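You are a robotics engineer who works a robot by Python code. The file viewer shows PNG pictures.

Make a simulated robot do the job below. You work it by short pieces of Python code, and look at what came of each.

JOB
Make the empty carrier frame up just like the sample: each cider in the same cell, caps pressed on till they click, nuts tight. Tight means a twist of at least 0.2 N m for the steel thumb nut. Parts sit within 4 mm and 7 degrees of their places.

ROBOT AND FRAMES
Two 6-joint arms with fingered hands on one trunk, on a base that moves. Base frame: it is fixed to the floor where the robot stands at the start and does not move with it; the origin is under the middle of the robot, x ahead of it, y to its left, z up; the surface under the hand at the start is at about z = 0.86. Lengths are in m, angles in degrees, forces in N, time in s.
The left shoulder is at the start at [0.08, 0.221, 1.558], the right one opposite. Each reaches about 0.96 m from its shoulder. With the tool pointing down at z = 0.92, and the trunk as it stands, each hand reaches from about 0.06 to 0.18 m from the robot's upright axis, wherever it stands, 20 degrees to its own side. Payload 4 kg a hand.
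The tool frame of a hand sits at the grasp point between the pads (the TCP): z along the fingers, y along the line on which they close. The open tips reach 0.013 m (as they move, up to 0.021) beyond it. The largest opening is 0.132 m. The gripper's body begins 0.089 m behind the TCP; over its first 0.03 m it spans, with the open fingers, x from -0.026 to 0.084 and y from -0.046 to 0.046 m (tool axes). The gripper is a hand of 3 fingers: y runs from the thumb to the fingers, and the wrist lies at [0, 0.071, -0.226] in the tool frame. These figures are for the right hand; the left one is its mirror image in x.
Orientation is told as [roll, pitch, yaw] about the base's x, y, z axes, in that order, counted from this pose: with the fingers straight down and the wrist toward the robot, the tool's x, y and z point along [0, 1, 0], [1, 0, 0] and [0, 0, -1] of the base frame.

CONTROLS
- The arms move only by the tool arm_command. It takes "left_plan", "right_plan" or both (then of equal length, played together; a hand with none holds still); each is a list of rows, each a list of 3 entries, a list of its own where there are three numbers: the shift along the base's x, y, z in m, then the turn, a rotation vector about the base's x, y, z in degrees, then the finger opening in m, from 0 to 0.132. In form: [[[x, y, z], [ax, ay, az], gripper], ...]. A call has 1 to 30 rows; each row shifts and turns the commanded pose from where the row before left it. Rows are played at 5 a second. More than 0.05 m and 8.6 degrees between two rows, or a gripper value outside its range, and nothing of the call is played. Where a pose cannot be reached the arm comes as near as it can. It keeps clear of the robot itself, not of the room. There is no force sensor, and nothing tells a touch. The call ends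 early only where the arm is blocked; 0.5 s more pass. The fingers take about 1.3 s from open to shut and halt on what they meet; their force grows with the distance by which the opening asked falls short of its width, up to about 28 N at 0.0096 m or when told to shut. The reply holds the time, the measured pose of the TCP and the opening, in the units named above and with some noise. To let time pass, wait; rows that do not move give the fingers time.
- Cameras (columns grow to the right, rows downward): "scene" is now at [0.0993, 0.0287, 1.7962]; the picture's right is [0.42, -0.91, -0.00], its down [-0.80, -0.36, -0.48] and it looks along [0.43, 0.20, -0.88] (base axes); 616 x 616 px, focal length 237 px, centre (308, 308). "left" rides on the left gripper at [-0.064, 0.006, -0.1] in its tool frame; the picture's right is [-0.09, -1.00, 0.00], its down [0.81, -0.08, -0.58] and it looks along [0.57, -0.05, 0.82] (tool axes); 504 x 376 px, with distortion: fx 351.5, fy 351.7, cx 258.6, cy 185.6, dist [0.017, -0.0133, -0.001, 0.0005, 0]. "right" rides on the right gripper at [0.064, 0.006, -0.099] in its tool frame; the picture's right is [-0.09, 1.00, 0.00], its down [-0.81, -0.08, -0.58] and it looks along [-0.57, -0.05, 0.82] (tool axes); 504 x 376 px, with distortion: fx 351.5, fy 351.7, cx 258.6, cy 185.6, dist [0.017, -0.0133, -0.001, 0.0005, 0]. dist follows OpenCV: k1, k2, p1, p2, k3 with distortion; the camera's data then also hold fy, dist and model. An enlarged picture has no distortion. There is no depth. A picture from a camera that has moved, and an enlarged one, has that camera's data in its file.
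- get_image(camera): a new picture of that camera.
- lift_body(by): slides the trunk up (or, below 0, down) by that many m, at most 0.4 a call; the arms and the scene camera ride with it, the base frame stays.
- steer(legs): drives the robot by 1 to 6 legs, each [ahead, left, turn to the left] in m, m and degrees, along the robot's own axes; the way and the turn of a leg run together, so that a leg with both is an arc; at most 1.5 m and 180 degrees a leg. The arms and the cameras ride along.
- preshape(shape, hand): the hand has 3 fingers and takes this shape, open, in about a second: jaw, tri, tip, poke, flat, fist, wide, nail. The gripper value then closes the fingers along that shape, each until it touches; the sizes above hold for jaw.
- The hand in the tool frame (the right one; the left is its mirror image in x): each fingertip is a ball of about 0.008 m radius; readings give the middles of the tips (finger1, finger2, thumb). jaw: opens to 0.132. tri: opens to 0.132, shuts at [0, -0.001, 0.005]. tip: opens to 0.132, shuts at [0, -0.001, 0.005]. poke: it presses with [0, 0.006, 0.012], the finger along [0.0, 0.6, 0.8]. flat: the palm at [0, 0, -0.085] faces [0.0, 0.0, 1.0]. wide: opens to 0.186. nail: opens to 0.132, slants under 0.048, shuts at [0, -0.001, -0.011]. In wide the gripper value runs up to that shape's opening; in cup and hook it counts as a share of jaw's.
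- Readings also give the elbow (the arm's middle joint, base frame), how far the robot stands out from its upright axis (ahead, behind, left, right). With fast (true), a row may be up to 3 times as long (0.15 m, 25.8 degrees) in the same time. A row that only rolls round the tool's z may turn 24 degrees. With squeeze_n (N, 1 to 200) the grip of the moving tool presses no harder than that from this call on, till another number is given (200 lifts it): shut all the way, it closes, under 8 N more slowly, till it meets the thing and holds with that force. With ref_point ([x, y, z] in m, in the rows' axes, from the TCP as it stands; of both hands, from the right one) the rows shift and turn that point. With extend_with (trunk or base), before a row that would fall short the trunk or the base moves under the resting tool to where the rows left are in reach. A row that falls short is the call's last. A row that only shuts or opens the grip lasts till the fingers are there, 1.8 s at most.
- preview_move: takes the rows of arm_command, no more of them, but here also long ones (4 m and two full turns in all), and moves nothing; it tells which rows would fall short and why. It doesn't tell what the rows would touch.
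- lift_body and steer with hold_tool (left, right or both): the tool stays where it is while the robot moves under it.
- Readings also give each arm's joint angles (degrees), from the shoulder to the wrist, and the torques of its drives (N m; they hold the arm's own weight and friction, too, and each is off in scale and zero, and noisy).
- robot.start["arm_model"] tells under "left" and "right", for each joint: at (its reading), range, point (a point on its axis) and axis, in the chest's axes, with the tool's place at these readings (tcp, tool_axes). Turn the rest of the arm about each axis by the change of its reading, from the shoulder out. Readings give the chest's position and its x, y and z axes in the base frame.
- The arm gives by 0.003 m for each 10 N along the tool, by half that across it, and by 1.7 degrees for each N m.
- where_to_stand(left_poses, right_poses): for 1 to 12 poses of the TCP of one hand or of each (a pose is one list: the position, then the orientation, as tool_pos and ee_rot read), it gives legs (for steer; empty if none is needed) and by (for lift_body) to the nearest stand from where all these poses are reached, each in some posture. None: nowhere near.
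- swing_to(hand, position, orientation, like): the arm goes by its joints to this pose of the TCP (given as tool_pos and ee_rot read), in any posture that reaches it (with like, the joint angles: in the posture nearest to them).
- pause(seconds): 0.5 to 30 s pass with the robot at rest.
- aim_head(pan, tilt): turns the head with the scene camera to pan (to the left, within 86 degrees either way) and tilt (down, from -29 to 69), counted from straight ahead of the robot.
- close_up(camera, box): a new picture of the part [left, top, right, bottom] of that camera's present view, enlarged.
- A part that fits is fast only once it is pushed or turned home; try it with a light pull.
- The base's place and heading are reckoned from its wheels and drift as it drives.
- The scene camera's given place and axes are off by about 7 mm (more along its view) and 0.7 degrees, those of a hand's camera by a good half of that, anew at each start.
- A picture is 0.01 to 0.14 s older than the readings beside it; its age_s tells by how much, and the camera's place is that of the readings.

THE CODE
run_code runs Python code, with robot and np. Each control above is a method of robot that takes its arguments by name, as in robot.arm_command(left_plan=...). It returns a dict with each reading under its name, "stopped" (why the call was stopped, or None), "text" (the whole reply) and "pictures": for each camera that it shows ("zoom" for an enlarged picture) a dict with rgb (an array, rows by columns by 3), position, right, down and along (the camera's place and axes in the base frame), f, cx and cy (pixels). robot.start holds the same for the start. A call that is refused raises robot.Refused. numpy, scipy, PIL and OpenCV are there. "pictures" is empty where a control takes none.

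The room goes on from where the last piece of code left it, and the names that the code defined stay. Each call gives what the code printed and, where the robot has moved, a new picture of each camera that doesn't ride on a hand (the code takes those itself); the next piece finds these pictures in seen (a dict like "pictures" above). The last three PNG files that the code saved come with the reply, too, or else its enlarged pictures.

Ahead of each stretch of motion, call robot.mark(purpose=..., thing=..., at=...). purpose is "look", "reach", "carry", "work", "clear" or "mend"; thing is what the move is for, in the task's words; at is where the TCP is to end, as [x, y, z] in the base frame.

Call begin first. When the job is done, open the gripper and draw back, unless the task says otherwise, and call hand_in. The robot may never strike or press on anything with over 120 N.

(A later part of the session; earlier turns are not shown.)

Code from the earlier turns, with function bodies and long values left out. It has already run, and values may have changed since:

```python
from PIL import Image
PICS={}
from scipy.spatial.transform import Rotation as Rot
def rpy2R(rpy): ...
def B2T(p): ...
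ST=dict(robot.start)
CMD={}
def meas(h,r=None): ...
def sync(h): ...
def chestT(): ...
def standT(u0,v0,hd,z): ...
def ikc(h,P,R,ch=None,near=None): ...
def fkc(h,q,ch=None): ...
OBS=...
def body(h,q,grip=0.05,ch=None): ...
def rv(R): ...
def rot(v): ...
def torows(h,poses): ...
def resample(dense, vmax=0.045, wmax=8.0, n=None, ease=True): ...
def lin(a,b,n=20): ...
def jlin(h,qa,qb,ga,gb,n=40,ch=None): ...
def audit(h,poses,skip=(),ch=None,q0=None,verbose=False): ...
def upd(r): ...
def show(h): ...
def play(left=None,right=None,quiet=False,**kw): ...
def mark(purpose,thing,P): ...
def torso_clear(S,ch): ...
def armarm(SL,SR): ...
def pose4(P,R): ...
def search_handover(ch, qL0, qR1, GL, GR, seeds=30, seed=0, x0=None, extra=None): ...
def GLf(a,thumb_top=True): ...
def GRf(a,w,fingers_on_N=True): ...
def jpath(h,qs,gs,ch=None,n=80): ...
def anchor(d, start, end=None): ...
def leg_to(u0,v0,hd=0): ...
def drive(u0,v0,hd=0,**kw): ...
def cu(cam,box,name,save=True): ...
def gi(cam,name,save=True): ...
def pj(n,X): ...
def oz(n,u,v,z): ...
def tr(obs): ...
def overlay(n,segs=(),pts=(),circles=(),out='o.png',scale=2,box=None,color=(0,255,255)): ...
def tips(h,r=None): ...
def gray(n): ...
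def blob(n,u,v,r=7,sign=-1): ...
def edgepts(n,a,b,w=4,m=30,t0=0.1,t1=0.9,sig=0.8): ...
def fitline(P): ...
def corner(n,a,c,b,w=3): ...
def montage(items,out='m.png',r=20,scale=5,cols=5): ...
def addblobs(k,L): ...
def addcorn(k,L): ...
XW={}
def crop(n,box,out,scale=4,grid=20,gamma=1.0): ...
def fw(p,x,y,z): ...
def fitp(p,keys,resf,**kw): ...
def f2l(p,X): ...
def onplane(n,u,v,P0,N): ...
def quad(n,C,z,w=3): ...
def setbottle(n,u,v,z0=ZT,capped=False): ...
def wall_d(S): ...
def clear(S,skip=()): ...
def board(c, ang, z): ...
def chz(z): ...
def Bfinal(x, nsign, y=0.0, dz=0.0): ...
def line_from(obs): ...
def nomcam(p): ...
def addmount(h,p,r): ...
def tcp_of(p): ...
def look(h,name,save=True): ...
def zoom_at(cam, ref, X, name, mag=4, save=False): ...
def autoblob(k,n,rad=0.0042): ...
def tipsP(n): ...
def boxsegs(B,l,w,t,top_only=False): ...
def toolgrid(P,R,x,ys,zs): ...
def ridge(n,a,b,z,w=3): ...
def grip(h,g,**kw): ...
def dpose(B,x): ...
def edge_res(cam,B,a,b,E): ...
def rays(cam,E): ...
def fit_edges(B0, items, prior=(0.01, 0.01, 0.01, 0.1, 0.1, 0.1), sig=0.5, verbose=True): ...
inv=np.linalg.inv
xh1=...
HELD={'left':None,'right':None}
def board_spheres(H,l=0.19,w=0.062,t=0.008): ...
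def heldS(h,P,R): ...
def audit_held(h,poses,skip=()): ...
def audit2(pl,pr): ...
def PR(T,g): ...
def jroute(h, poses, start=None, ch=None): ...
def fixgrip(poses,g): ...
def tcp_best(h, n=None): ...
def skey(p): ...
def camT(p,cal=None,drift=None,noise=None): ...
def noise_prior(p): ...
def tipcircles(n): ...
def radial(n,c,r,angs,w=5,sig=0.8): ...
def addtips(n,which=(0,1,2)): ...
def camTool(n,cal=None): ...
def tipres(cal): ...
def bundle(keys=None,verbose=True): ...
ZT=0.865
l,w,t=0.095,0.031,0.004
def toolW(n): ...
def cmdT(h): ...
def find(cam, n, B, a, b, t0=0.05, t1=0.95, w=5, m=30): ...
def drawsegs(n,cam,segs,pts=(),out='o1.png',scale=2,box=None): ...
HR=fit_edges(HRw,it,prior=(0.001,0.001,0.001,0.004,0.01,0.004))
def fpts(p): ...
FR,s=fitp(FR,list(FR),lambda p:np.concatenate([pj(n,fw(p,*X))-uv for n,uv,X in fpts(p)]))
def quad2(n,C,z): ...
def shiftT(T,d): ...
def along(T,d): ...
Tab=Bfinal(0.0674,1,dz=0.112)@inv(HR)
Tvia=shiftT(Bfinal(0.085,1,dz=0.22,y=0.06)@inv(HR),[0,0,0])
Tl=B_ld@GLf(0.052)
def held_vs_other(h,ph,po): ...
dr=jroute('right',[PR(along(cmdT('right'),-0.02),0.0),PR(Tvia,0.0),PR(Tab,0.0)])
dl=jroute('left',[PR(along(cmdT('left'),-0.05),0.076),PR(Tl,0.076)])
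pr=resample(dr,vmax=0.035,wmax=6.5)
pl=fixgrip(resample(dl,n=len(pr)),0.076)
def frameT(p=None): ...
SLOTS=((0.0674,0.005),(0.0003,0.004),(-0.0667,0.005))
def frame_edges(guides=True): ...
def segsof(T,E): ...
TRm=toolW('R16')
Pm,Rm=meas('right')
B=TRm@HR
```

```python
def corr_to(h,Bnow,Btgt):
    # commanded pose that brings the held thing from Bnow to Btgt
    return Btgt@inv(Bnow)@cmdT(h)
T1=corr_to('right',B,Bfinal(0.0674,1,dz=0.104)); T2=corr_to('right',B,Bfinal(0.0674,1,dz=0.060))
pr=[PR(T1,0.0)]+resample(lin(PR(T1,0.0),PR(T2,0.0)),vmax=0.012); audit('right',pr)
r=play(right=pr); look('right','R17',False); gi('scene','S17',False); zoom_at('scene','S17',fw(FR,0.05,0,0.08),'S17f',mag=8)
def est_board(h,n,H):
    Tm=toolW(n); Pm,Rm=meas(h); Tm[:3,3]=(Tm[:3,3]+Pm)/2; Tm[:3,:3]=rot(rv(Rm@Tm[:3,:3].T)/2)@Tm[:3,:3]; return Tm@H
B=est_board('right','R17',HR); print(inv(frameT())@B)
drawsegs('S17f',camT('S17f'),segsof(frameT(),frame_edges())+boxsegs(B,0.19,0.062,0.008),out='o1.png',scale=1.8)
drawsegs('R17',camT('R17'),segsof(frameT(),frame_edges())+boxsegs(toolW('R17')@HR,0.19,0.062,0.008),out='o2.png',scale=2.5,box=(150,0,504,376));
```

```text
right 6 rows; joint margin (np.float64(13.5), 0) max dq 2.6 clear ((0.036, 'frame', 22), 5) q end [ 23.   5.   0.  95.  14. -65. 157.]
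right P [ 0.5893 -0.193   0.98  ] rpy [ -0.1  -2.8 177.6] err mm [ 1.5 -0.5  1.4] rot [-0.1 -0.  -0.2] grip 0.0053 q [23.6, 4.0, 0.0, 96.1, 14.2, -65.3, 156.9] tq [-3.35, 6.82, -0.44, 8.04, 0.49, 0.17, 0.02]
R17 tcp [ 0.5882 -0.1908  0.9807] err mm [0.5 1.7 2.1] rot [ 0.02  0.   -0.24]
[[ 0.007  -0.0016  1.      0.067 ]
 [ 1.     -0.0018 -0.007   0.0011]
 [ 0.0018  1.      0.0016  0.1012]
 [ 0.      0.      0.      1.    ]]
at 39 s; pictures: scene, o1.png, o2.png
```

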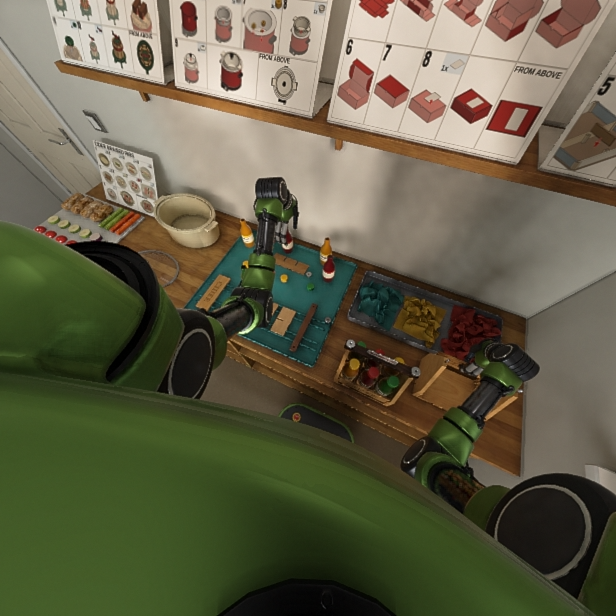

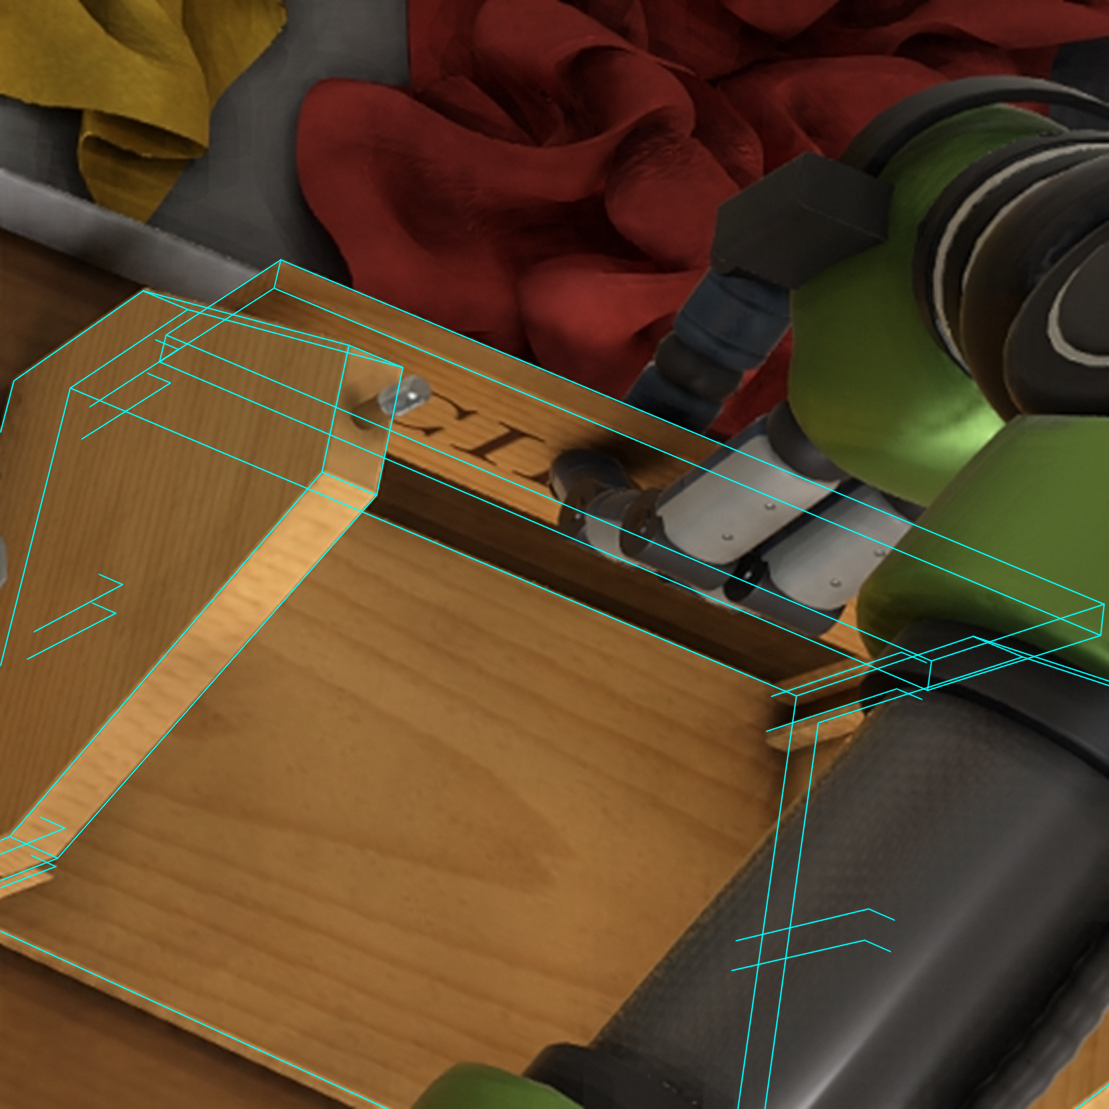

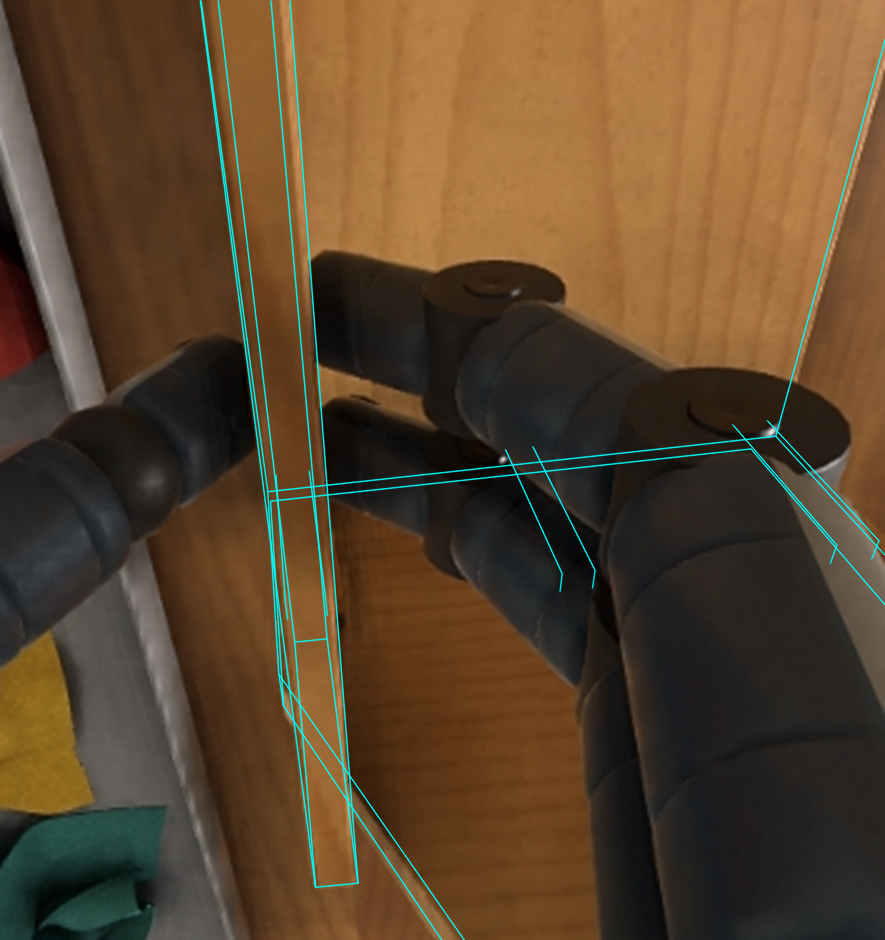

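```python
def fit_frame(items,prior=(0.003,0.003,0.0002,0.0003,0.0003,0.02),T0=None,verbose=True): return fit_edges(frameT() if T0 is None else T0,items,prior=prior,verbose=verbose)
p=FR; D,Li,Dt,H,hs,tf=[p[k] for k in('D','Li','Dt','H','hs','tf')]; Lo=Li+p['tw']
c=camT('S17f'); F=frameT(); n='S17f'
itF=[find(c,n,F,(-D,Lo,hs),(-Dt,Lo,H),0.1,0.9,3),find(c,n,F,(-D,Li,hs),(-Dt,Li,H),0.1,0.9,3),find(c,n,F,(D,Li,tf),(D,-Li,tf),0.45,0.9,3),find(c,n,F,(D,Lo,0),(D,Lo,hs),0.1,0.9,3),find(c,n,F,(Dt,Li,H),(-Dt,Li,H),0.5,0.9,3)]
Ff=fit_frame(itF)
itB=[find(c,n,B,(l,w,t),(-l,w,t),0.03,0.42,3),find(c,n,B,(l,w,t),(l,-w,t),0.05,0.4,3),find(c,n,B,(l,-w,-t),(-l,-w,-t),0.32,0.5,3),find(c,n,B,(l,w,t),(-l,w,t),0.57,0.62,3,m=8)]
Bf=fit_edges(B,itB,prior=(0.001,0.001,0.001,0.004,0.003,0.004)); print(inv(Ff)@Bf)
c=camT('R17'); n='R17'
itF=[find(c,n,F,(-D,Li,tf),(-D,-Li,tf),0.03,0.35,4),find(c,n,F,(D,Li,hs),(Dt,Li,H),0.2,0.4,3)]
Ff2=fit_frame(itF,prior=(0.002,0.001,0.0005,0.001,0.001,0.003)); print(inv(Ff2)@toolW('R17')@HR)
```

```text
shift mm [0.5 0.2 0. ] turn [ 0.01 -0.    0.08] sd [0.2 0.1 0.2] [0.02 0.02 0.07] res px [0.55, 0.22, 0.14, 0.15, 0.32]
shift mm [-0.   0.2  1.1] turn [-0.89  0.45 -0.27] sd [0.5 0.9 0.5] [0.18 0.25 0.38] res px [0.45, 0.1, 0.15, 0.86]
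[[ 0.0005 -0.0171  0.9999  0.0675]
 [ 1.      0.0031 -0.0004  0.0007]
 [-0.0031  0.9998  0.0171  0.1014]
 [ 0.      0.      0.      1.    ]]
shift mm [-0.2  0.7  2.1] turn [-0.    0.02 -0.09] sd [0.4 1.3 0.5] [0.06 0.06 0.2 ] res px [0.28, 0.2]
[[ 0.0057 -0.0018  1.      0.0666]
 [ 1.     -0.0025 -0.0057  0.0016]
 [ 0.0026  1.      0.0018  0.0995]
 [ 0.      0.      0.      1.    ]]
at 39 s; pictures: none, as the robot has not moved
```

```python
P0,R0_,_=CMD['right']; R1_=rot([0,0,0.15])@R0_
r=play(right=[(P0+[0,-0.0005,-z],R1_,0.0) for z in(0.004,0.009,0.014)]); look('right','R18',False)
e=(meas('right')[0]+tcp_of('R18')[0])/2-CMD['right'][0]; d=np.abs(gray('R18')-gray('R17'))[330:360,270:300].mean(); print('err',e,'change at rail end',d)
if e[2]<0.003:
    P0=CMD['right'][0]
    r=play(right=[(P0+[0,0,-z],R1_,0.0) for z in(0.008,0.020,0.032,0.041,0.046,0.048)]); look('right','R19',False)
    B=est_board('right','R19',HR); print(inv(frameT())@B)
    gi('scene','S19',False); zoom_at('scene','S19',fw(FR,0.05,0,0.06),'S19f',mag=8)
    drawsegs('S19f',camT('S19f'),segsof(frameT(),frame_edges(False))+boxsegs(Bfinal(0.0674,1),0.19,0.062,0.008),out='o1.png',scale=1.5)
    drawsegs('R19',camTool('R19'),boxsegs(HR,0.19,0.062,0.008),out='o2.png',scale=2);
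```

```text
right P [ 0.5884 -0.193   0.9718] rpy [ -0.1  -2.4 178.1] err mm [0.7 0.  7.2] rot [-0.1 -0.4  0.1] grip 0.0057 q [23.8, 4.2, 0.0, 94.3, 14.8, -63.8, 155.6] tq [-6.14, 3.41, -0.23, 3.78, 0.79, -0.67, 0.45]
R18 tcp [ 0.5893 -0.1925  0.9708] err mm [1.6 0.5 6.2] rot [-0.1  -0.37  0.18]
err [0.0012 0.0003 0.0067] change at rail end 11.795444444444442
at 40 s; pictures: scene
```

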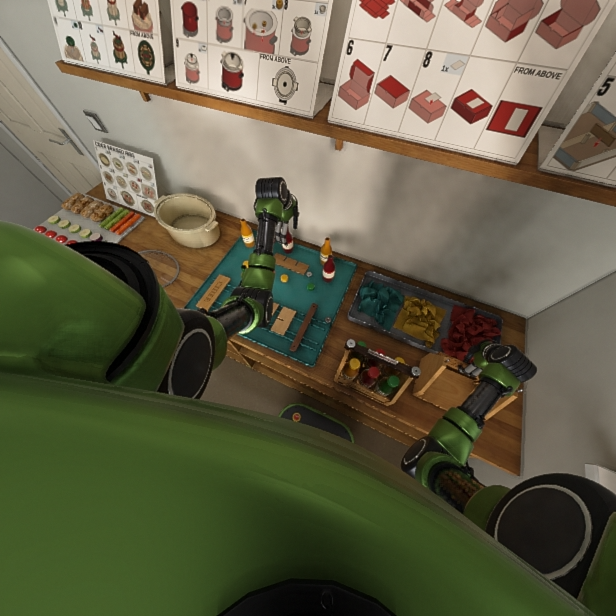

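```python
gi('scene','S18',False); zoom_at('scene','S18',fw(FR,0.05,0,0.08),'S18f',mag=8)
zoom_at('scene','S18',fw(FR,0.067,-0.09,0.05),'S18r',mag=24,save=True)
zoom_at('right','R18',fw(FR,0.067,0.09,0.06),'R18z',mag=3,save=True)
B=est_board('right','R18',HR); print(inv(frameT())@B)
drawsegs('S18f',camT('S18f'),segsof(frameT(),frame_edges())+boxsegs(B,0.19,0.062,0.008),out='o1.png',scale=2.2,box=(60,120,616,450));
```

```text
[[-0.0023 -0.0084  1.      0.0673]
 [ 1.     -0.0008  0.0023  0.0002]
 [ 0.0008  1.      0.0084  0.0921]
 [ 0.      0.      0.      1.    ]]
at 40 s; pictures: S18r.png, R18z.png, o1.png
```

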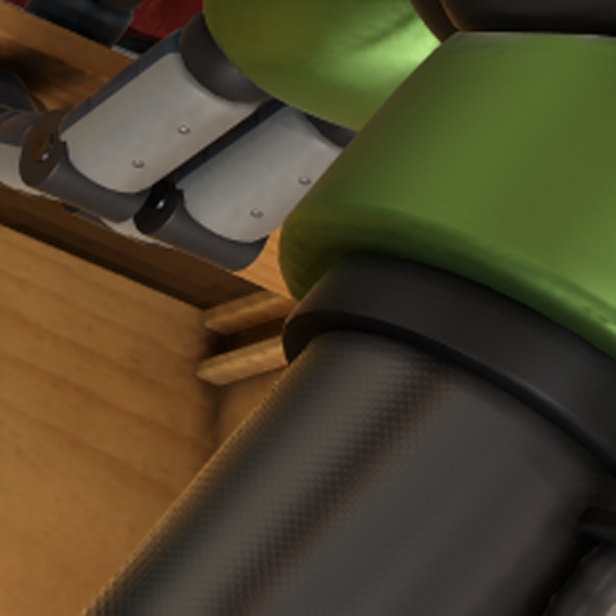

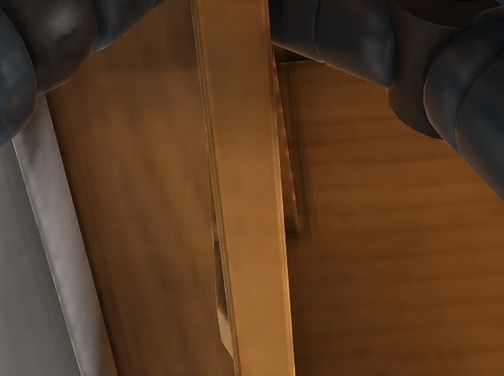

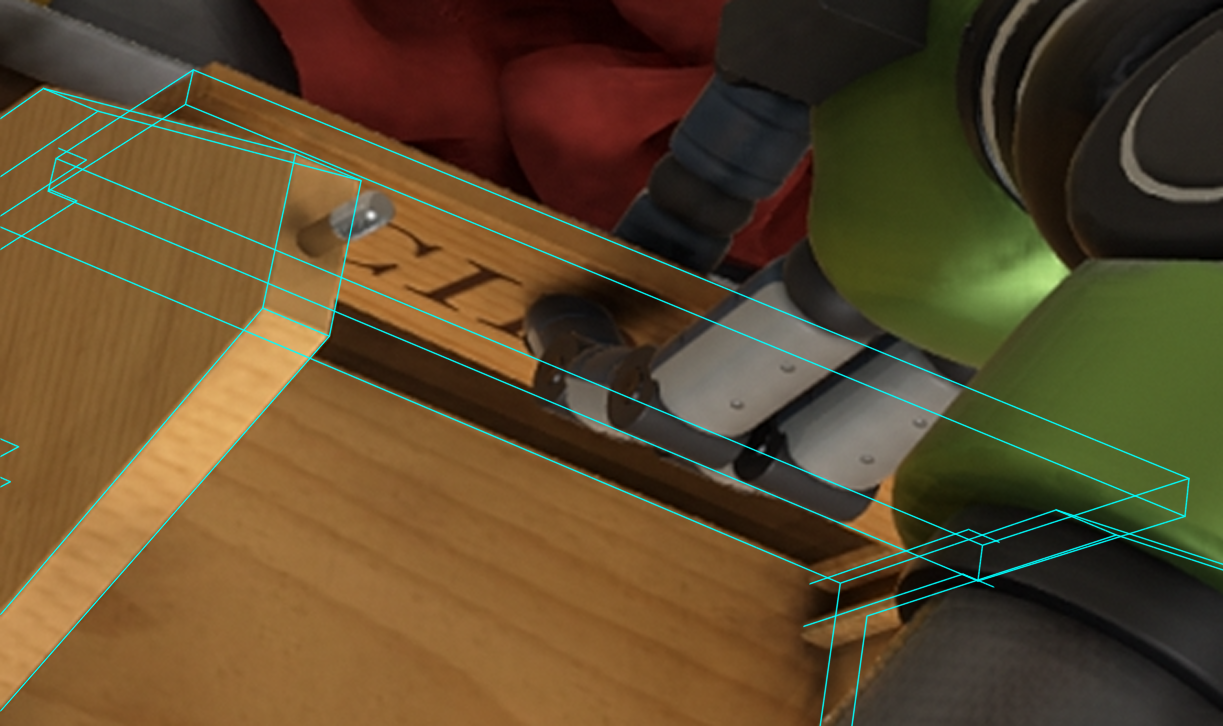

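```python
c=camT('S18f'); n='S18f'; F=frameT()
itB=[(c,(l,w,t),(-l,w,t),edgepts(n,(156,149),(340,226),3)),(c,(l,w,t),(l,-w,t),edgepts(n,(156,149),(135,163),3,m=10)),(c,(l,-w,-t),(-l,-w,-t),edgepts(n,(214,256),(300,294),3)),(c,(l,-w,-t),(-l,-w,-t),edgepts(n,(447,357),(466,365),3,m=8))]
crop('R18',(230,180,330,376),'c1.png',5,grid=10,gamma=0.7); crop('R18z',(170,0,350,376),'c2.png',3,grid=20,gamma=0.6)
Bf=fit_edges(B,itB,prior=(0.002,0.002,0.0005,0.01,0.003,0.1)); print(inv(F)@Bf)
PICS['R18g']=dict(PICS['R18z']); PICS['R18g']['rgb']=(255*(PICS['R18z']['rgb']/255.)**0.6).astype(np.uint8)
drawsegs('R18g',camT('R18z'),segsof(F,frame_edges())+boxsegs(Bf,0.19,0.062,0.008),out='o1.png',scale=3,box=(170,0,350,376));
```

```text
shift mm [0.6 2.  0.3] turn [-0.9  -0.06  2.96] sd [0.6 1.1 0.6] [0.22 0.18 0.42] res px [0.13, 0.16, 0.1, 0.07]
[[-0.0021 -0.024   0.9997  0.0675]
 [ 0.9986 -0.0525  0.0009  0.0008]
 [ 0.0525  0.9983  0.024   0.0941]
 [ 0.      0.      0.      1.    ]]
at 40 s; pictures: c1.png, c2.png, o1.png
```

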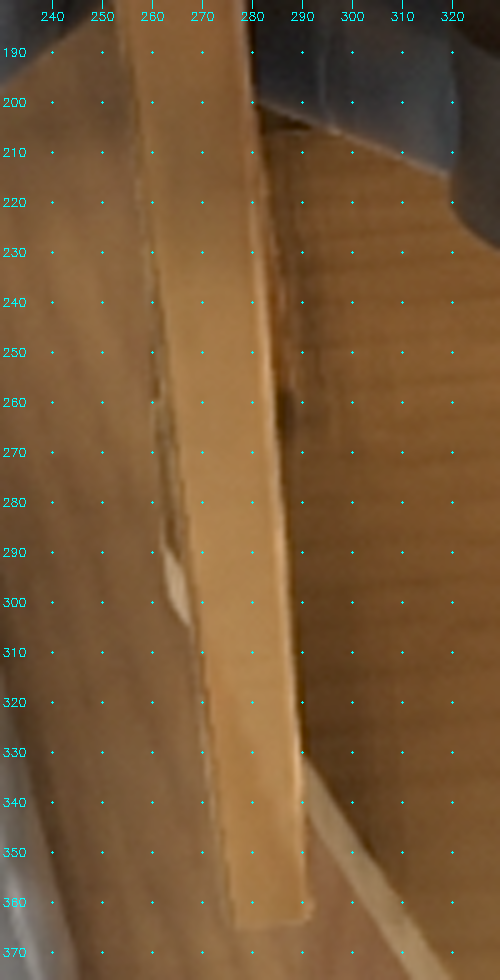

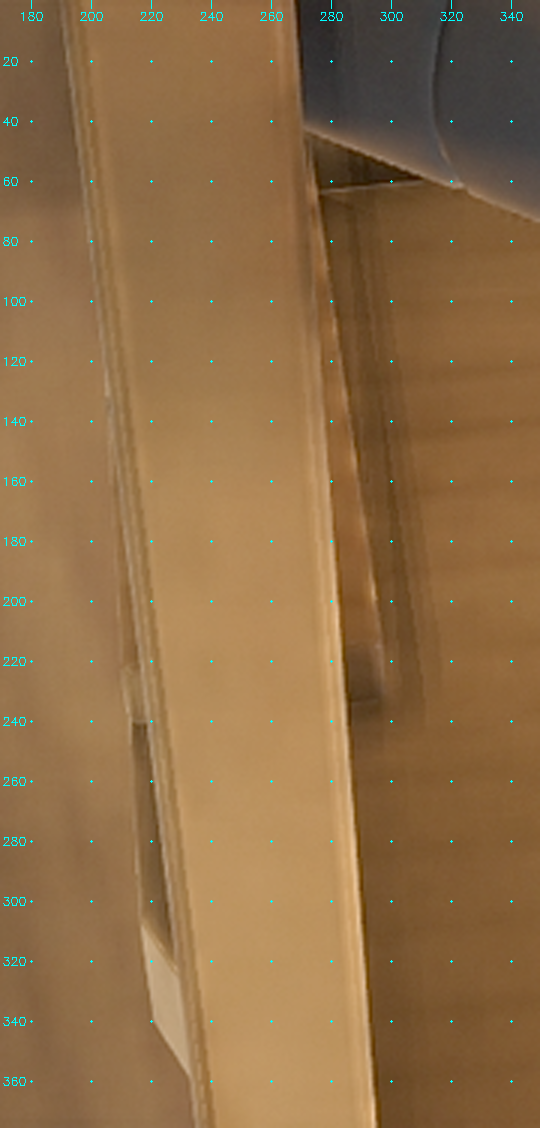

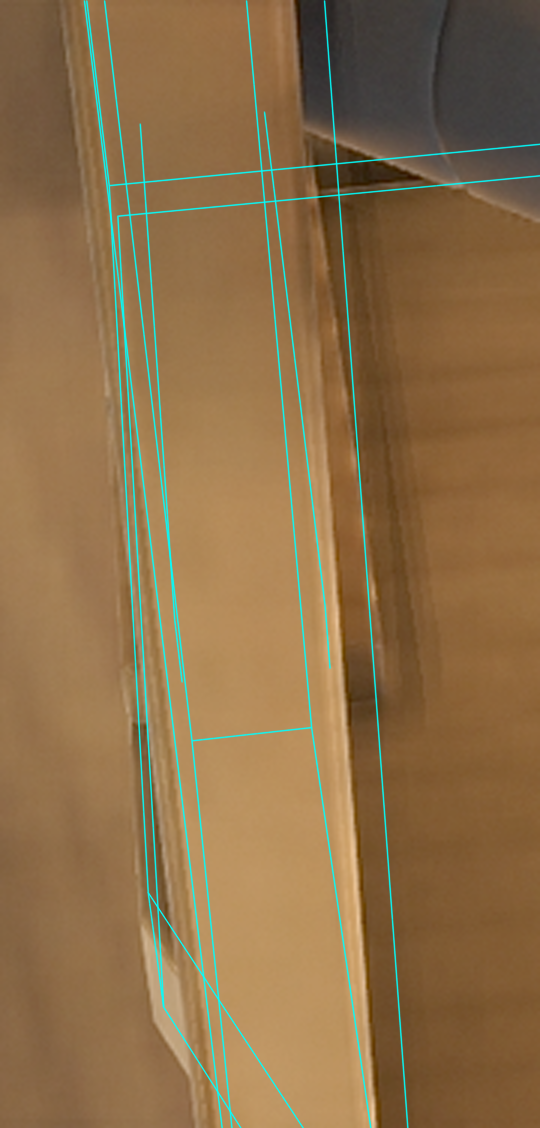

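```python
cR=camT('R18'); TW=toolW('R18')
zoom_at('right','R18',(Bf@[l,w,0,1])[:3],'R18e',mag=4); cE=camT('R18e')
Image.fromarray(PICS['R18e']['rgb']).save('c1.png')
itR=[(cR,(-l,w,t),(l,w,t),edgepts('R18',(234,0),(276,364),3)),(cR,(-l,w,-t),(l,w,-t),edgepts('R18',(266,0),(292,363),3)),(cR,(l,w,t),(l,w,-t),edgepts('R18',(276,365),(292,363.5),3,m=10))]
for k,pr_ in enumerate([(0.001,0.002,0.001,0.02,0.005,0.1),(0.003,0.004,0.001,0.03,0.005,0.1)]):
    Bf=fit_edges(TW@HR,itB+itR,prior=pr_); print(inv(F)@Bf); print('in hand',(inv(TW)@Bf)[:3,3],rv((inv(TW)@Bf)[:3,:3]@HR[:3,:3].T))
    print('bottom corners',[(inv(F)@Bf@[s*l,-w,0,1])[:3] for s in(1,-1)])
```

```text
shift mm [-0.   0.7  0.8] turn [-1.01 -0.01  3.37] sd [0.2 0.3 0.1] [0.2  0.07 0.22] res px [0.14, 0.3, 0.09, 0.15, 1.04, 0.94, 0.16]
[[-0.0034 -0.0256  0.9997  0.0685]
 [ 0.9982 -0.0595  0.0019  0.0004]
 [ 0.0595  0.9979  0.0258  0.0923]
 [ 0.      0.      0.      1.    ]]
in hand [-0.0023 -0.0014  0.0149] [ 0.989  -3.3767 -0.1576]
bottom corners [array([0.0689, 0.0971, 0.067 ]), array([ 0.0696, -0.0925,  0.0557])]
shift mm [-0.   0.7  0.8] turn [-1.02 -0.01  3.38] sd [0.2 0.3 0.1] [0.21 0.07 0.22] res px [0.14, 0.3, 0.1, 0.15, 1.04, 0.94, 0.16]
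[[-0.0034 -0.0257  0.9997  0.0685]
 [ 0.9982 -0.0596  0.0019  0.0004]
 [ 0.0595  0.9979  0.0259  0.0923]
 [ 0.      0.      0.      1.    ]]
in hand [-0.0023 -0.0014  0.0149] [ 0.9946 -3.3796 -0.1573]
bottom corners [array([0.0689, 0.0971, 0.067 ]), array([ 0.0696, -0.0925,  0.0557])]
at 40 s; pictures: c1.png
```

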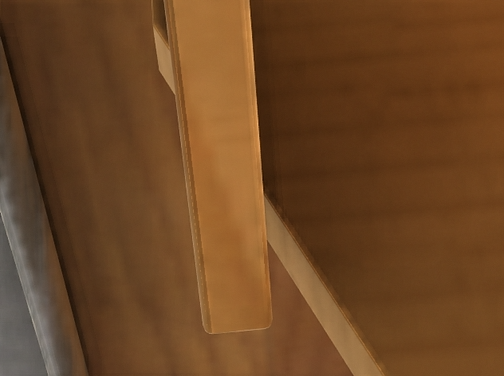

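```python
HR=inv(TW)@Bf; OFFR=np.array([0.0011,0.0002,0.0015])
def Btilt(x,nsign,zbot,tilt,y=0.0):
    # board with the middle of its lower edge at height zbot, left end raised by tilt degrees
    Bq=Bfinal(x,nsign,y,zbot-0.010); piv=(Bq@[0,-0.031,0,1])[:3]; Rt=rot(frameT()[:3,0]*tilt)
    return pose4(piv+Rt@(Bq[:3,3]-piv),Rt@Bq[:3,:3])
def cmd_for(Bt,H,off): return shiftT(Bt@inv(H),-off)
seq=[Btilt(0.0682,1,0.0635,3.0,0.0012),Btilt(0.0670,1,0.0645,2.5,0.001),Btilt(0.0670,1,0.061,1.3,0.0005),Btilt(0.0670,1,0.056,0.3),Btilt(0.0670,1,0.053,0)]
pr=[PR(cmd_for(b,HR,OFFR),0.0) for b in seq]; print([np.round(p[0],4).tolist() for p in pr]); audit('right',pr)
mark('mend','rear side rail',pr[-1][0])
r=play(right=pr); look('right','R19',False)
B=est_board('right','R19',HR); print(inv(frameT())@B)
gi('scene','S19',False); zoom_at('scene','S19',fw(FR,0.05,0,0.08),'S19f',mag=8)
drawsegs('S19f',camT('S19f'),segsof(frameT(),frame_edges(False))+boxsegs(B,0.19,0.062,0.008),out='o1.png',scale=2,box=(60,120,616,450));
```

```text
[[0.5883, -0.1935, 0.9715], [0.5871, -0.1932, 0.9725], [0.5871, -0.1928, 0.9691], [0.5871, -0.1925, 0.9641], [0.5871, -0.1922, 0.9611]]
right 5 rows; joint margin (np.float64(14.6), 4) max dq 1.5 clear ((0.036, 'frame', 22), 0) q end [ 21.   5.   0.  92.  10. -62. 157.]
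right P [ 0.587  -0.1921  0.9627] rpy [  3.3  -3.9 178. ] err mm [-0.1  0.1  1.6] rot [0.1 0.  0.2] grip 0.0058 q [21.7, 3.7, 0.0, 93.9, 10.4, -62.5, 157.0] tq [-2.74, 6.52, -0.5, 8.28, -0.06, -0.25, 0.0]
R19 tcp [ 0.5868 -0.1921  0.9631] err mm [-0.3  0.1  2. ] rot [-0.01 -0.05  0.17]
[[-0.0033 -0.0003  1.      0.0657]
 [ 1.     -0.0004  0.0033 -0.0001]
 [ 0.0004  1.      0.0003  0.0843]
 [ 0.      0.      0.      1.    ]]
at 41 s; pictures: scene, o1.png
```

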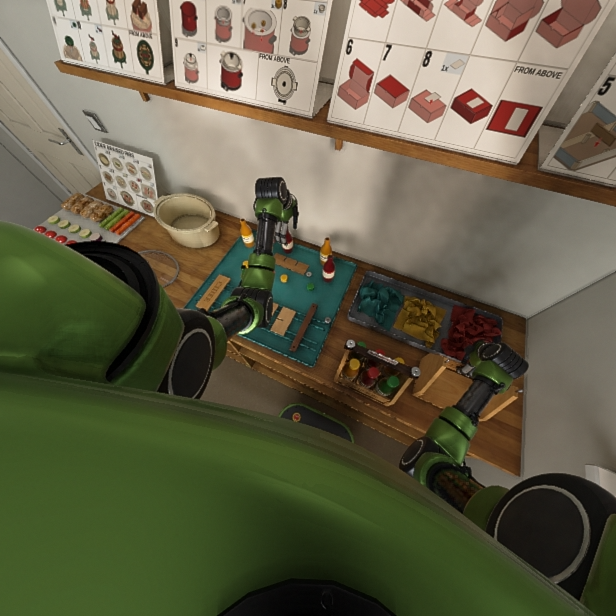

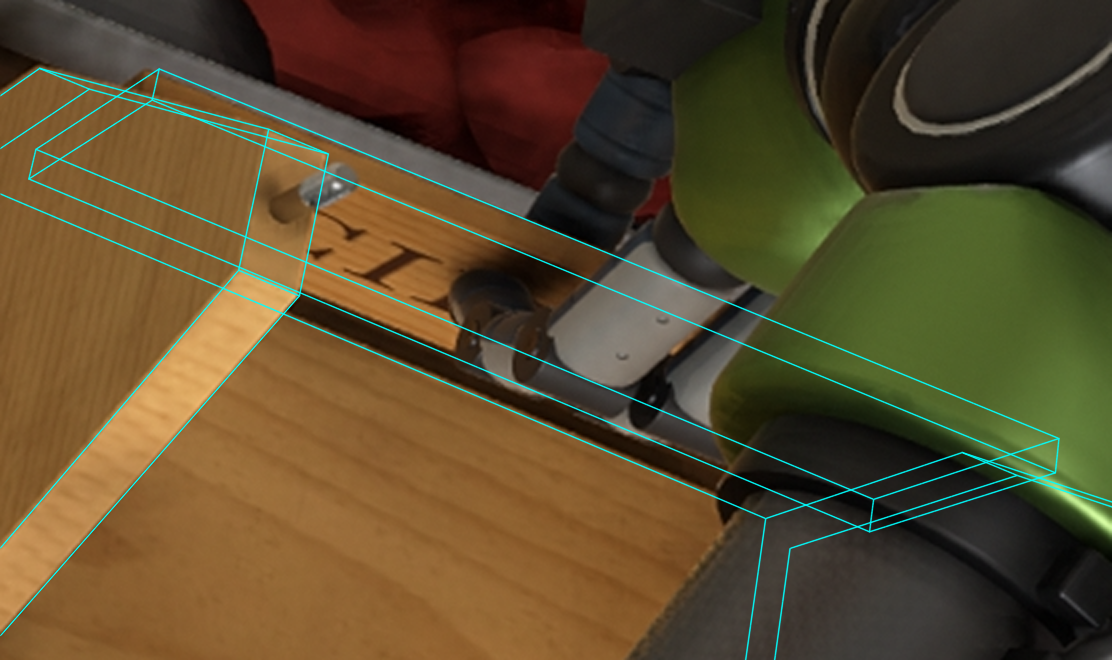

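```python
P0,R1_,_=CMD['right']
mark('carry','rear side rail',P0+[0,0,-0.045])
r=play(right=[(P0+[0.0007,0,-z],R1_,0.0) for z in(0.007,0.018,0.030,0.039,0.044,0.0465)]); look('right','R20',False)
B=est_board('right','R20',HR); print(inv(frameT())@B)
gi('scene','S20',False); zoom_at('scene','S20',fw(FR,0.03,0,0.06),'S20f',mag=8)
drawsegs('S20f',camT('S20f'),segsof(frameT(),frame_edges(False))+boxsegs(Bfinal(0.0674,1),0.19,0.062,0.008),out='o1.png',scale=1.5)
drawsegs('R20',camTool('R20'),boxsegs(HR,0.19,0.062,0.008),out='o2.png',scale=1.5);
```

```text
right P [ 0.5885 -0.1912  0.9189] rpy [  3.2  -3.7 178. ] err mm [0.7 1.  4.3] rot [ 0.1 -0.2  0.2] grip 0.0058 q [21.7, 4.4, 0.0, 85.6, 11.3, -55.1, 155.4] tq [-3.11, 6.12, -0.56, 5.38, 0.03, 0.32, -0.1]
R20 tcp [ 0.5885 -0.1907  0.9199] err mm [0.7 1.5 5.3] rot [ 0.21 -0.17  0.1 ]
[[-0.0026 -0.003   1.      0.0673]
 [ 1.     -0.0032  0.0026  0.0011]
 [ 0.0032  1.      0.003   0.0408]
 [ 0.      0.      0.      1.    ]]
at 43 s; pictures: scene, o1.png, o2.png
```

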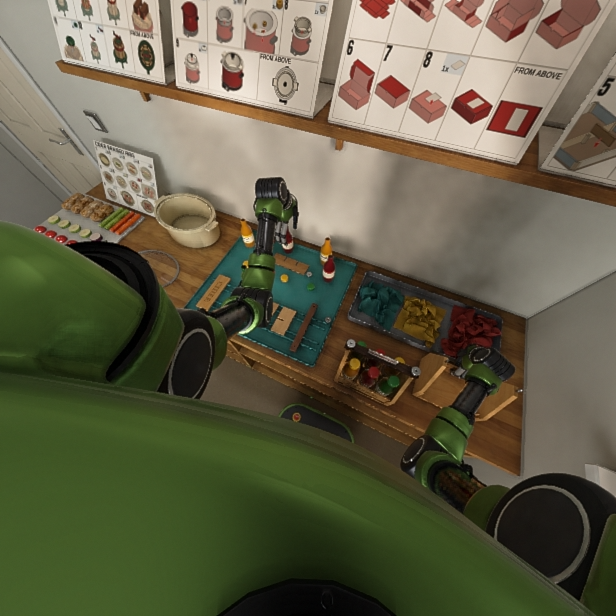

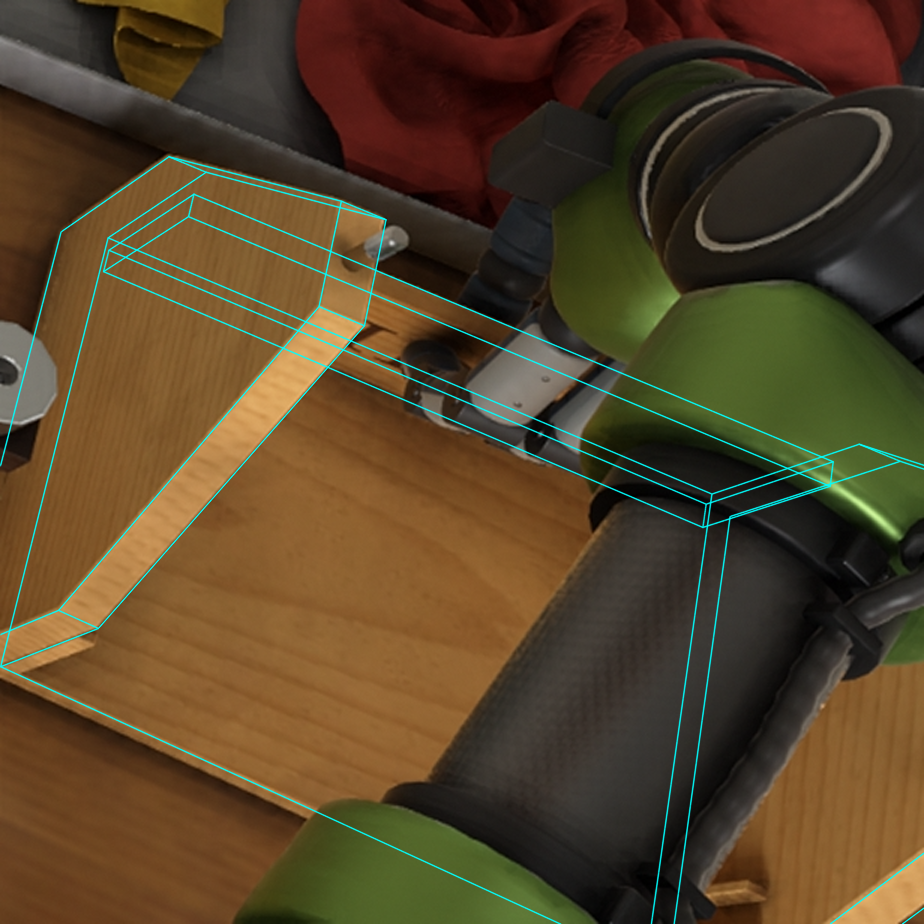

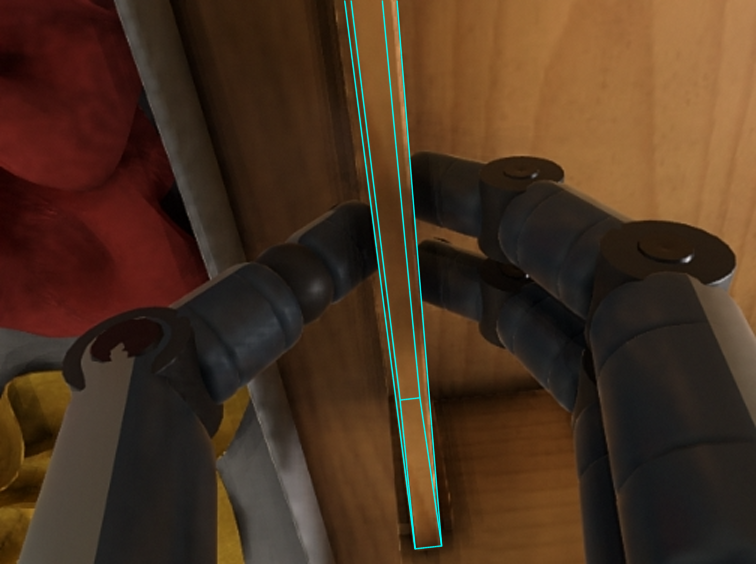

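```python
CH=chz(1.44)
B_ld=board((0.8216,0.6196),-92.33,ZT+0.003)
print('ld corners',XW['ldTR'],XW['ldTL'],(B_ld@[l,w,0.003,1])[:3],(B_ld@[-l,w,0.003,1])[:3])
GLld=GLf(0.056); GLld[2,3]=0.0155
T=B_ld@GLf(0.056); qL0=ikc('left',T[:3,3]+[0,0,0.1],T[:3,:3],CH); print(np.round(qL0),np.round(ikc('left',T[:3,3]+[0,0,0.01],T[:3,:3],CH)))
GRld=GRf(0.005,0.018,False); T=Bfinal(0,1,dz=0.12)@GRld; qR1=ikc('right',T[:3,3],T[:3,:3],CH)
BH2,xh2=search_handover(CH,qL0,qR1,GLld,GRld,seeds=5,x0=xh1,extra=lambda B:300*max(0,B[2,3]-1.15)+1000*max(0,0.62-B[0,3])+1000*max(0,0.2-B[1,3]))
```

```text
ld corners [0.8487 0.5234 0.8715] [0.8564 0.7136 0.8711] [0.8487 0.5234 0.871 ] [0.8564 0.7133 0.871 ]
[ 14.  41.   0.  58.  12. -60. 161.] [ 14.  43.   0.  38.  15. -43. 156.]
227 pos [0.7322 0.2108 1.1497] L [-0.81  0.18  0.55] W [ 0.36 -0.59  0.72] N [0.46 0.79 0.42] aa 0.052
     [  3.  42.   0.  61. 101. -98. 138.] 17 0.097 0.19
     [ -3.  47.   0.  63.  73. -91. 146.] 24 0.045 0.199
231 pos [0.7603 0.2048 1.1499] L [-0.89  0.21  0.41] W [ 0.22 -0.58  0.78] N [0.4  0.78 0.47] aa 0.052
     [   3.   47.    0.   53.  100. -101.  126.] 14 0.086 0.207
     [ -3.  47.   0.  65.  71. -89. 139.] 26 0.045 0.2
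232 pos [0.6888 0.2002 1.15  ] L [-0.7   0.26  0.67] W [ 0.54 -0.42  0.73] N [0.47 0.87 0.15] aa 0.052
     [  4.  32.   0.  69. 111. -90. 147.] 25 0.117 0.145
     [  -6.   49.    0.   64.   65. -101.  158.] 14 0.053 0.202
at 43 s; pictures: none, as the robot has not moved
```

```python
HELD['right']=None
P0,R1_,_=CMD['right']; Pt=np.array([0.575,-0.17,1.10])
mark('clear','rear side rail',Pt)
Rt=rpy2R([0,0,188])
d=lin((P0+[0,0,0.004],R1_,0.03),(P0+[0,0,0.05],R1_,0.03))+lin((P0+[0,0,0.05],R1_,0.03),(Pt,Rt,0.03))[1:]
pr=[(P0+[0,0,0.003],R1_,0.03),(P0+[0,0,0.004],R1_,0.03)]+resample(d,vmax=0.035); audit('right',pr)
print(clear(body('right',ikc('right',Pt,Rt,CH),0.03,CH)),clear(body('left',np.array(ST['left_joint angles']),0.076,CH)))
r=play(right=pr,quiet=True)
mark('reach','long divider',CMD['left'][0]-[0,0,0.118])
r=robot.lift_body(by=-0.118,hold_tool='right'); upd(r); print(r['text'])
for h in('left','right'): sync(h)
look('right','R21'); look('left','L21'); gi('scene','S21',False); zoom_at('scene','S21',fw(FR,0.0,0,0.08),'S21f',mag=5.5,save=True);
```

```text
right 9 rows; joint margin (np.float64(14.5), 3) max dq 5.7 clear ((0.008, 'gtray', 29), 0) q end [ 23.   5.   0. 114.  20. -84. 153.]
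(0.063, 'frame', 25) (0.109, 'b3', 26)
clock: 48.2
left_tool_pos: [0.6312, 0.7081, 1.0234]
left_ee_rot: [0.1, 0.0, -171.0]
left_grip_width: 0.0761
left_shape: jaw
left_fingertips: [[-0.0125, 0.0457, 0.0047], [0.012, 0.0466, 0.0055], [0.0002, -0.0471, 0.0044]]
left_joint angles: [16.5, 31.6, 0.0, 83.5, 12.5, -76.9, 162.5]
left_joint torques: [-0.34, 15.58, 0.53, 7.1, 0.13, 0.28, 0.15]
left_elbow: [0.2715, 0.5435, 1.1424]
right_tool_pos: [0.5983, -0.0503, 1.1013]
right_ee_rot: [-0.1, 0.2, -160.7]
right_grip_width: 0.0297
right_shape: jaw
right_fingertips: [[0.0117, 0.0232, 0.0051], [-0.0115, 0.0233, 0.0052], [0.0007, -0.0242, 0.0035]]
right_joint angles: [23.4, 15.1, 0.0, 125.4, 20.3, -103.6, 160.1]
right_joint torques: [-2.79, 8.73, -0.47, 6.63, -0.07, 0.18, -0.04]
right_elbow: [0.2826, -0.025, 1.0883]
trunk travel left (down, up): [-0.693, 0.147]
robot x, y, heading: [0.0334, 0.2038, 11.5]
stands out: [0.762, 0.29, 0.465, 0.453]
chest position: [0.0364, 0.2053, 1.4398]
chest axes: [[0.9804, 0.1971, -0.0029], [-0.1971, 0.9804, -0.0001], [0.0029, 0.0006, 1.0]]
head pan, tilt: [24.5, 61.2]
R21 tcp [ 0.5754 -0.1682  1.1005] err mm [-0.8  0.4 -0.8] rot [-0.05 -0.05  0.08]
L21 tcp [0.7596 0.5678 1.0232] err mm [-0.1 -0.2 -0.2] rot [-0.03 -0.02  0.03]
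at 48 s; pictures: scene, R21.png, L21.png, S21f.png
```

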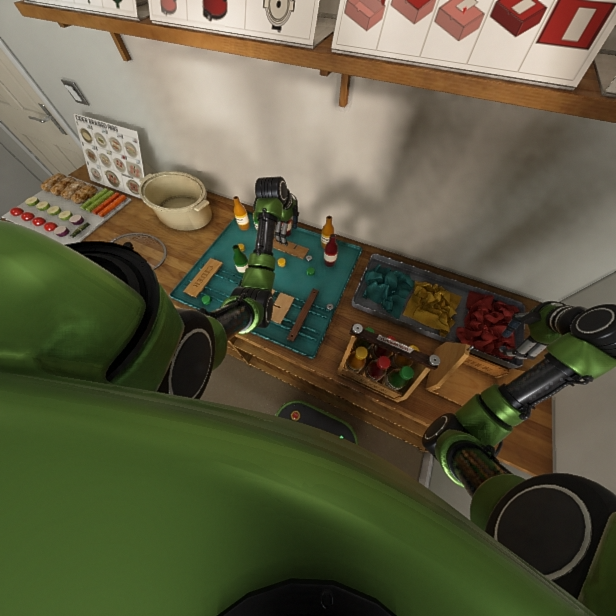

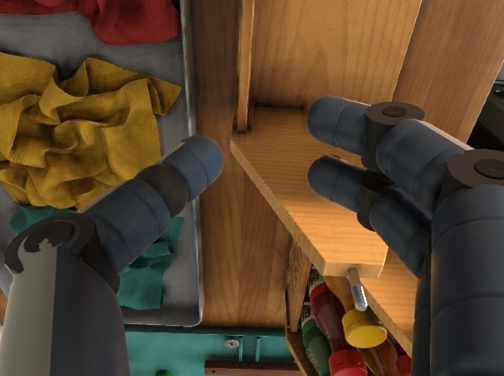

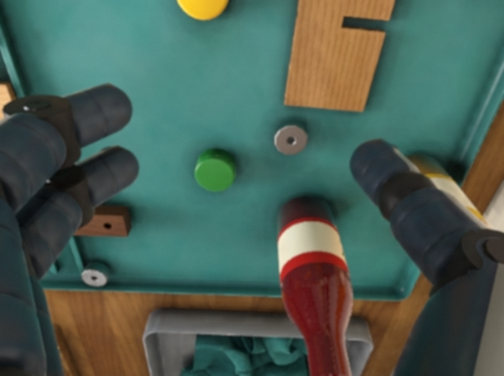

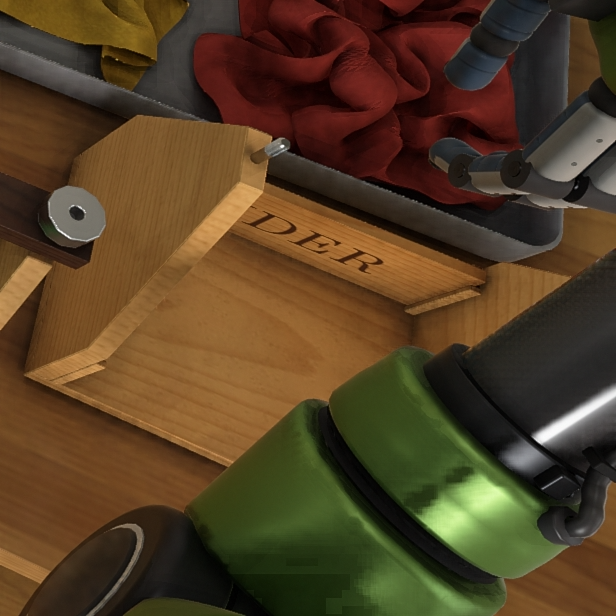

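```python
CMD['right']=[Pt.copy(),Rt.copy(),0.03]; CMD['left']=[Tl[:3,3]-[0,0,0.118],Tl[:3,:3].copy(),0.076]
T=B_ld@GLf(0.056); Pg=T[:3,3].copy(); Pg[2]=0.878; Rg=T[:3,:3]
d=lin(CMD['left'],(Pg+[-0.005,0,0.06],Rg,0.076))+lin((Pg+[-0.005,0,0.06],Rg,0.076),(Pg+[-0.0005,0,0.012],Rg,0.076))[1:]
pl=fixgrip(resample(d,vmax=0.03),0.076); audit('left',pl,skip=('table',))
mark('reach','long divider',Pg)
r=play(left=pl); look('left','L22',False)
drawsegs('L22',camT('L22'),boxsegs(B_ld,0.19,0.062,0.006,True),out='o1.png',scale=1.5);
```

```text
left 6 rows; joint margin (np.float64(9.8), 0) max dq 9.2 clear ((0.028, 'y1', 25), 5) q end [ 14.  42.   0.  42.  15. -46. 157.]
left P [0.8192 0.5643 0.892 ] rpy [  0.1  -0.1 177.5] err mm [0.3 0.7 2. ] rot [-0.1  0.1 -0.2] grip 0.0761 q [14.5, 40.7, 0.0, 45.6, 14.6, -48.5, 157.1] tq [0.57, 17.22, -0.35, 6.98, 0.24, 0.28, 0.01]
L22 tcp [0.8189 0.5636 0.8922] err mm [ 0.1 -0.   2.2] rot [-0.18  0.13 -0.12]
at 50 s; pictures: scene, o1.png
```

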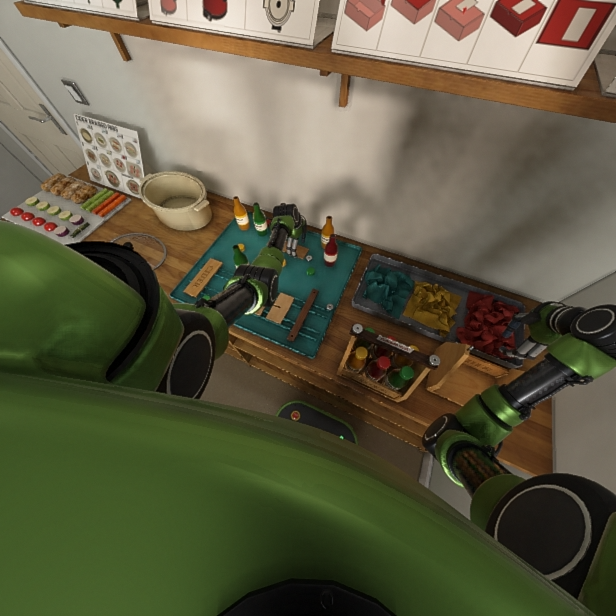

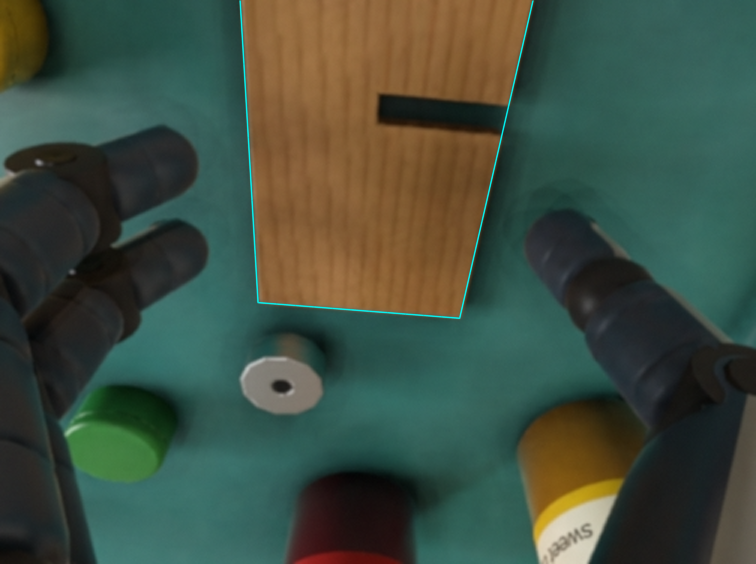

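```python
P0=CMD['left'][0].copy()
r=play(left=[(np.r_[P0[:2],z],Rg,0.070) for z in(0.884,0.878,0.8752)])
grip('left',0.0,squeeze_n=20); look('left','L23',False)
P0=CMD['left'][0].copy(); mark('carry','long divider',P0+[0,0,0.03])
r=play(left=[(P0+[0,0,z],Rg,0.0) for z in(0.004,0.010,0.018,0.028)]); print(ST['left_fingertips']); look('left','L24')
gi('scene','S24',False); zoom_at('scene','S24',P0+[0,0.03,0.02],'S24z',mag=8,save=True);
```

```text
left P [0.8196 0.5639 0.8802] rpy [  0.1   0.  177.4] err mm [0.8 0.3 5. ] rot [-0.1  0.  -0.3] grip 0.0692 q [14.5, 41.5, 0.0, 41.6, 15.4, -45.4, 156.0] tq [0.18, 16.18, 0.49, 5.82, 0.12, 0.25, 0.05]
clock 51.8 grip 0.0555 [[-0.0117, 0.0354, 0.0056], [0.0121, 0.0369, 0.0043], [-0.0003, -0.0364, 0.0046]]
L23 tcp [0.8187 0.5635 0.8787] err mm [-0.1 -0.1  3.5] rot [-0.08  0.11 -0.26]
left P [0.8181 0.5629 0.9041] rpy [  0.1   0.  177.4] err mm [-0.7 -0.8  0.9] rot [-0.1  0.  -0.3] grip 0.0223 q [14.5, 39.8, 0.0, 49.2, 14.1, -51.0, 158.0] tq [0.28, 17.54, 0.67, 6.76, 0.05, 0.23, 0.06]
[[-0.0119, 0.0223, 0.0048], [0.0127, 0.0223, 0.0046], [0.0, -0.0195, 0.0048]]
L24 tcp [0.8189 0.5639 0.904 ] err mm [0.1 0.2 0.8] rot [-0.25 -0.02 -0.2 ]
at 54 s; pictures: scene, L24.png, S24z.png
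```

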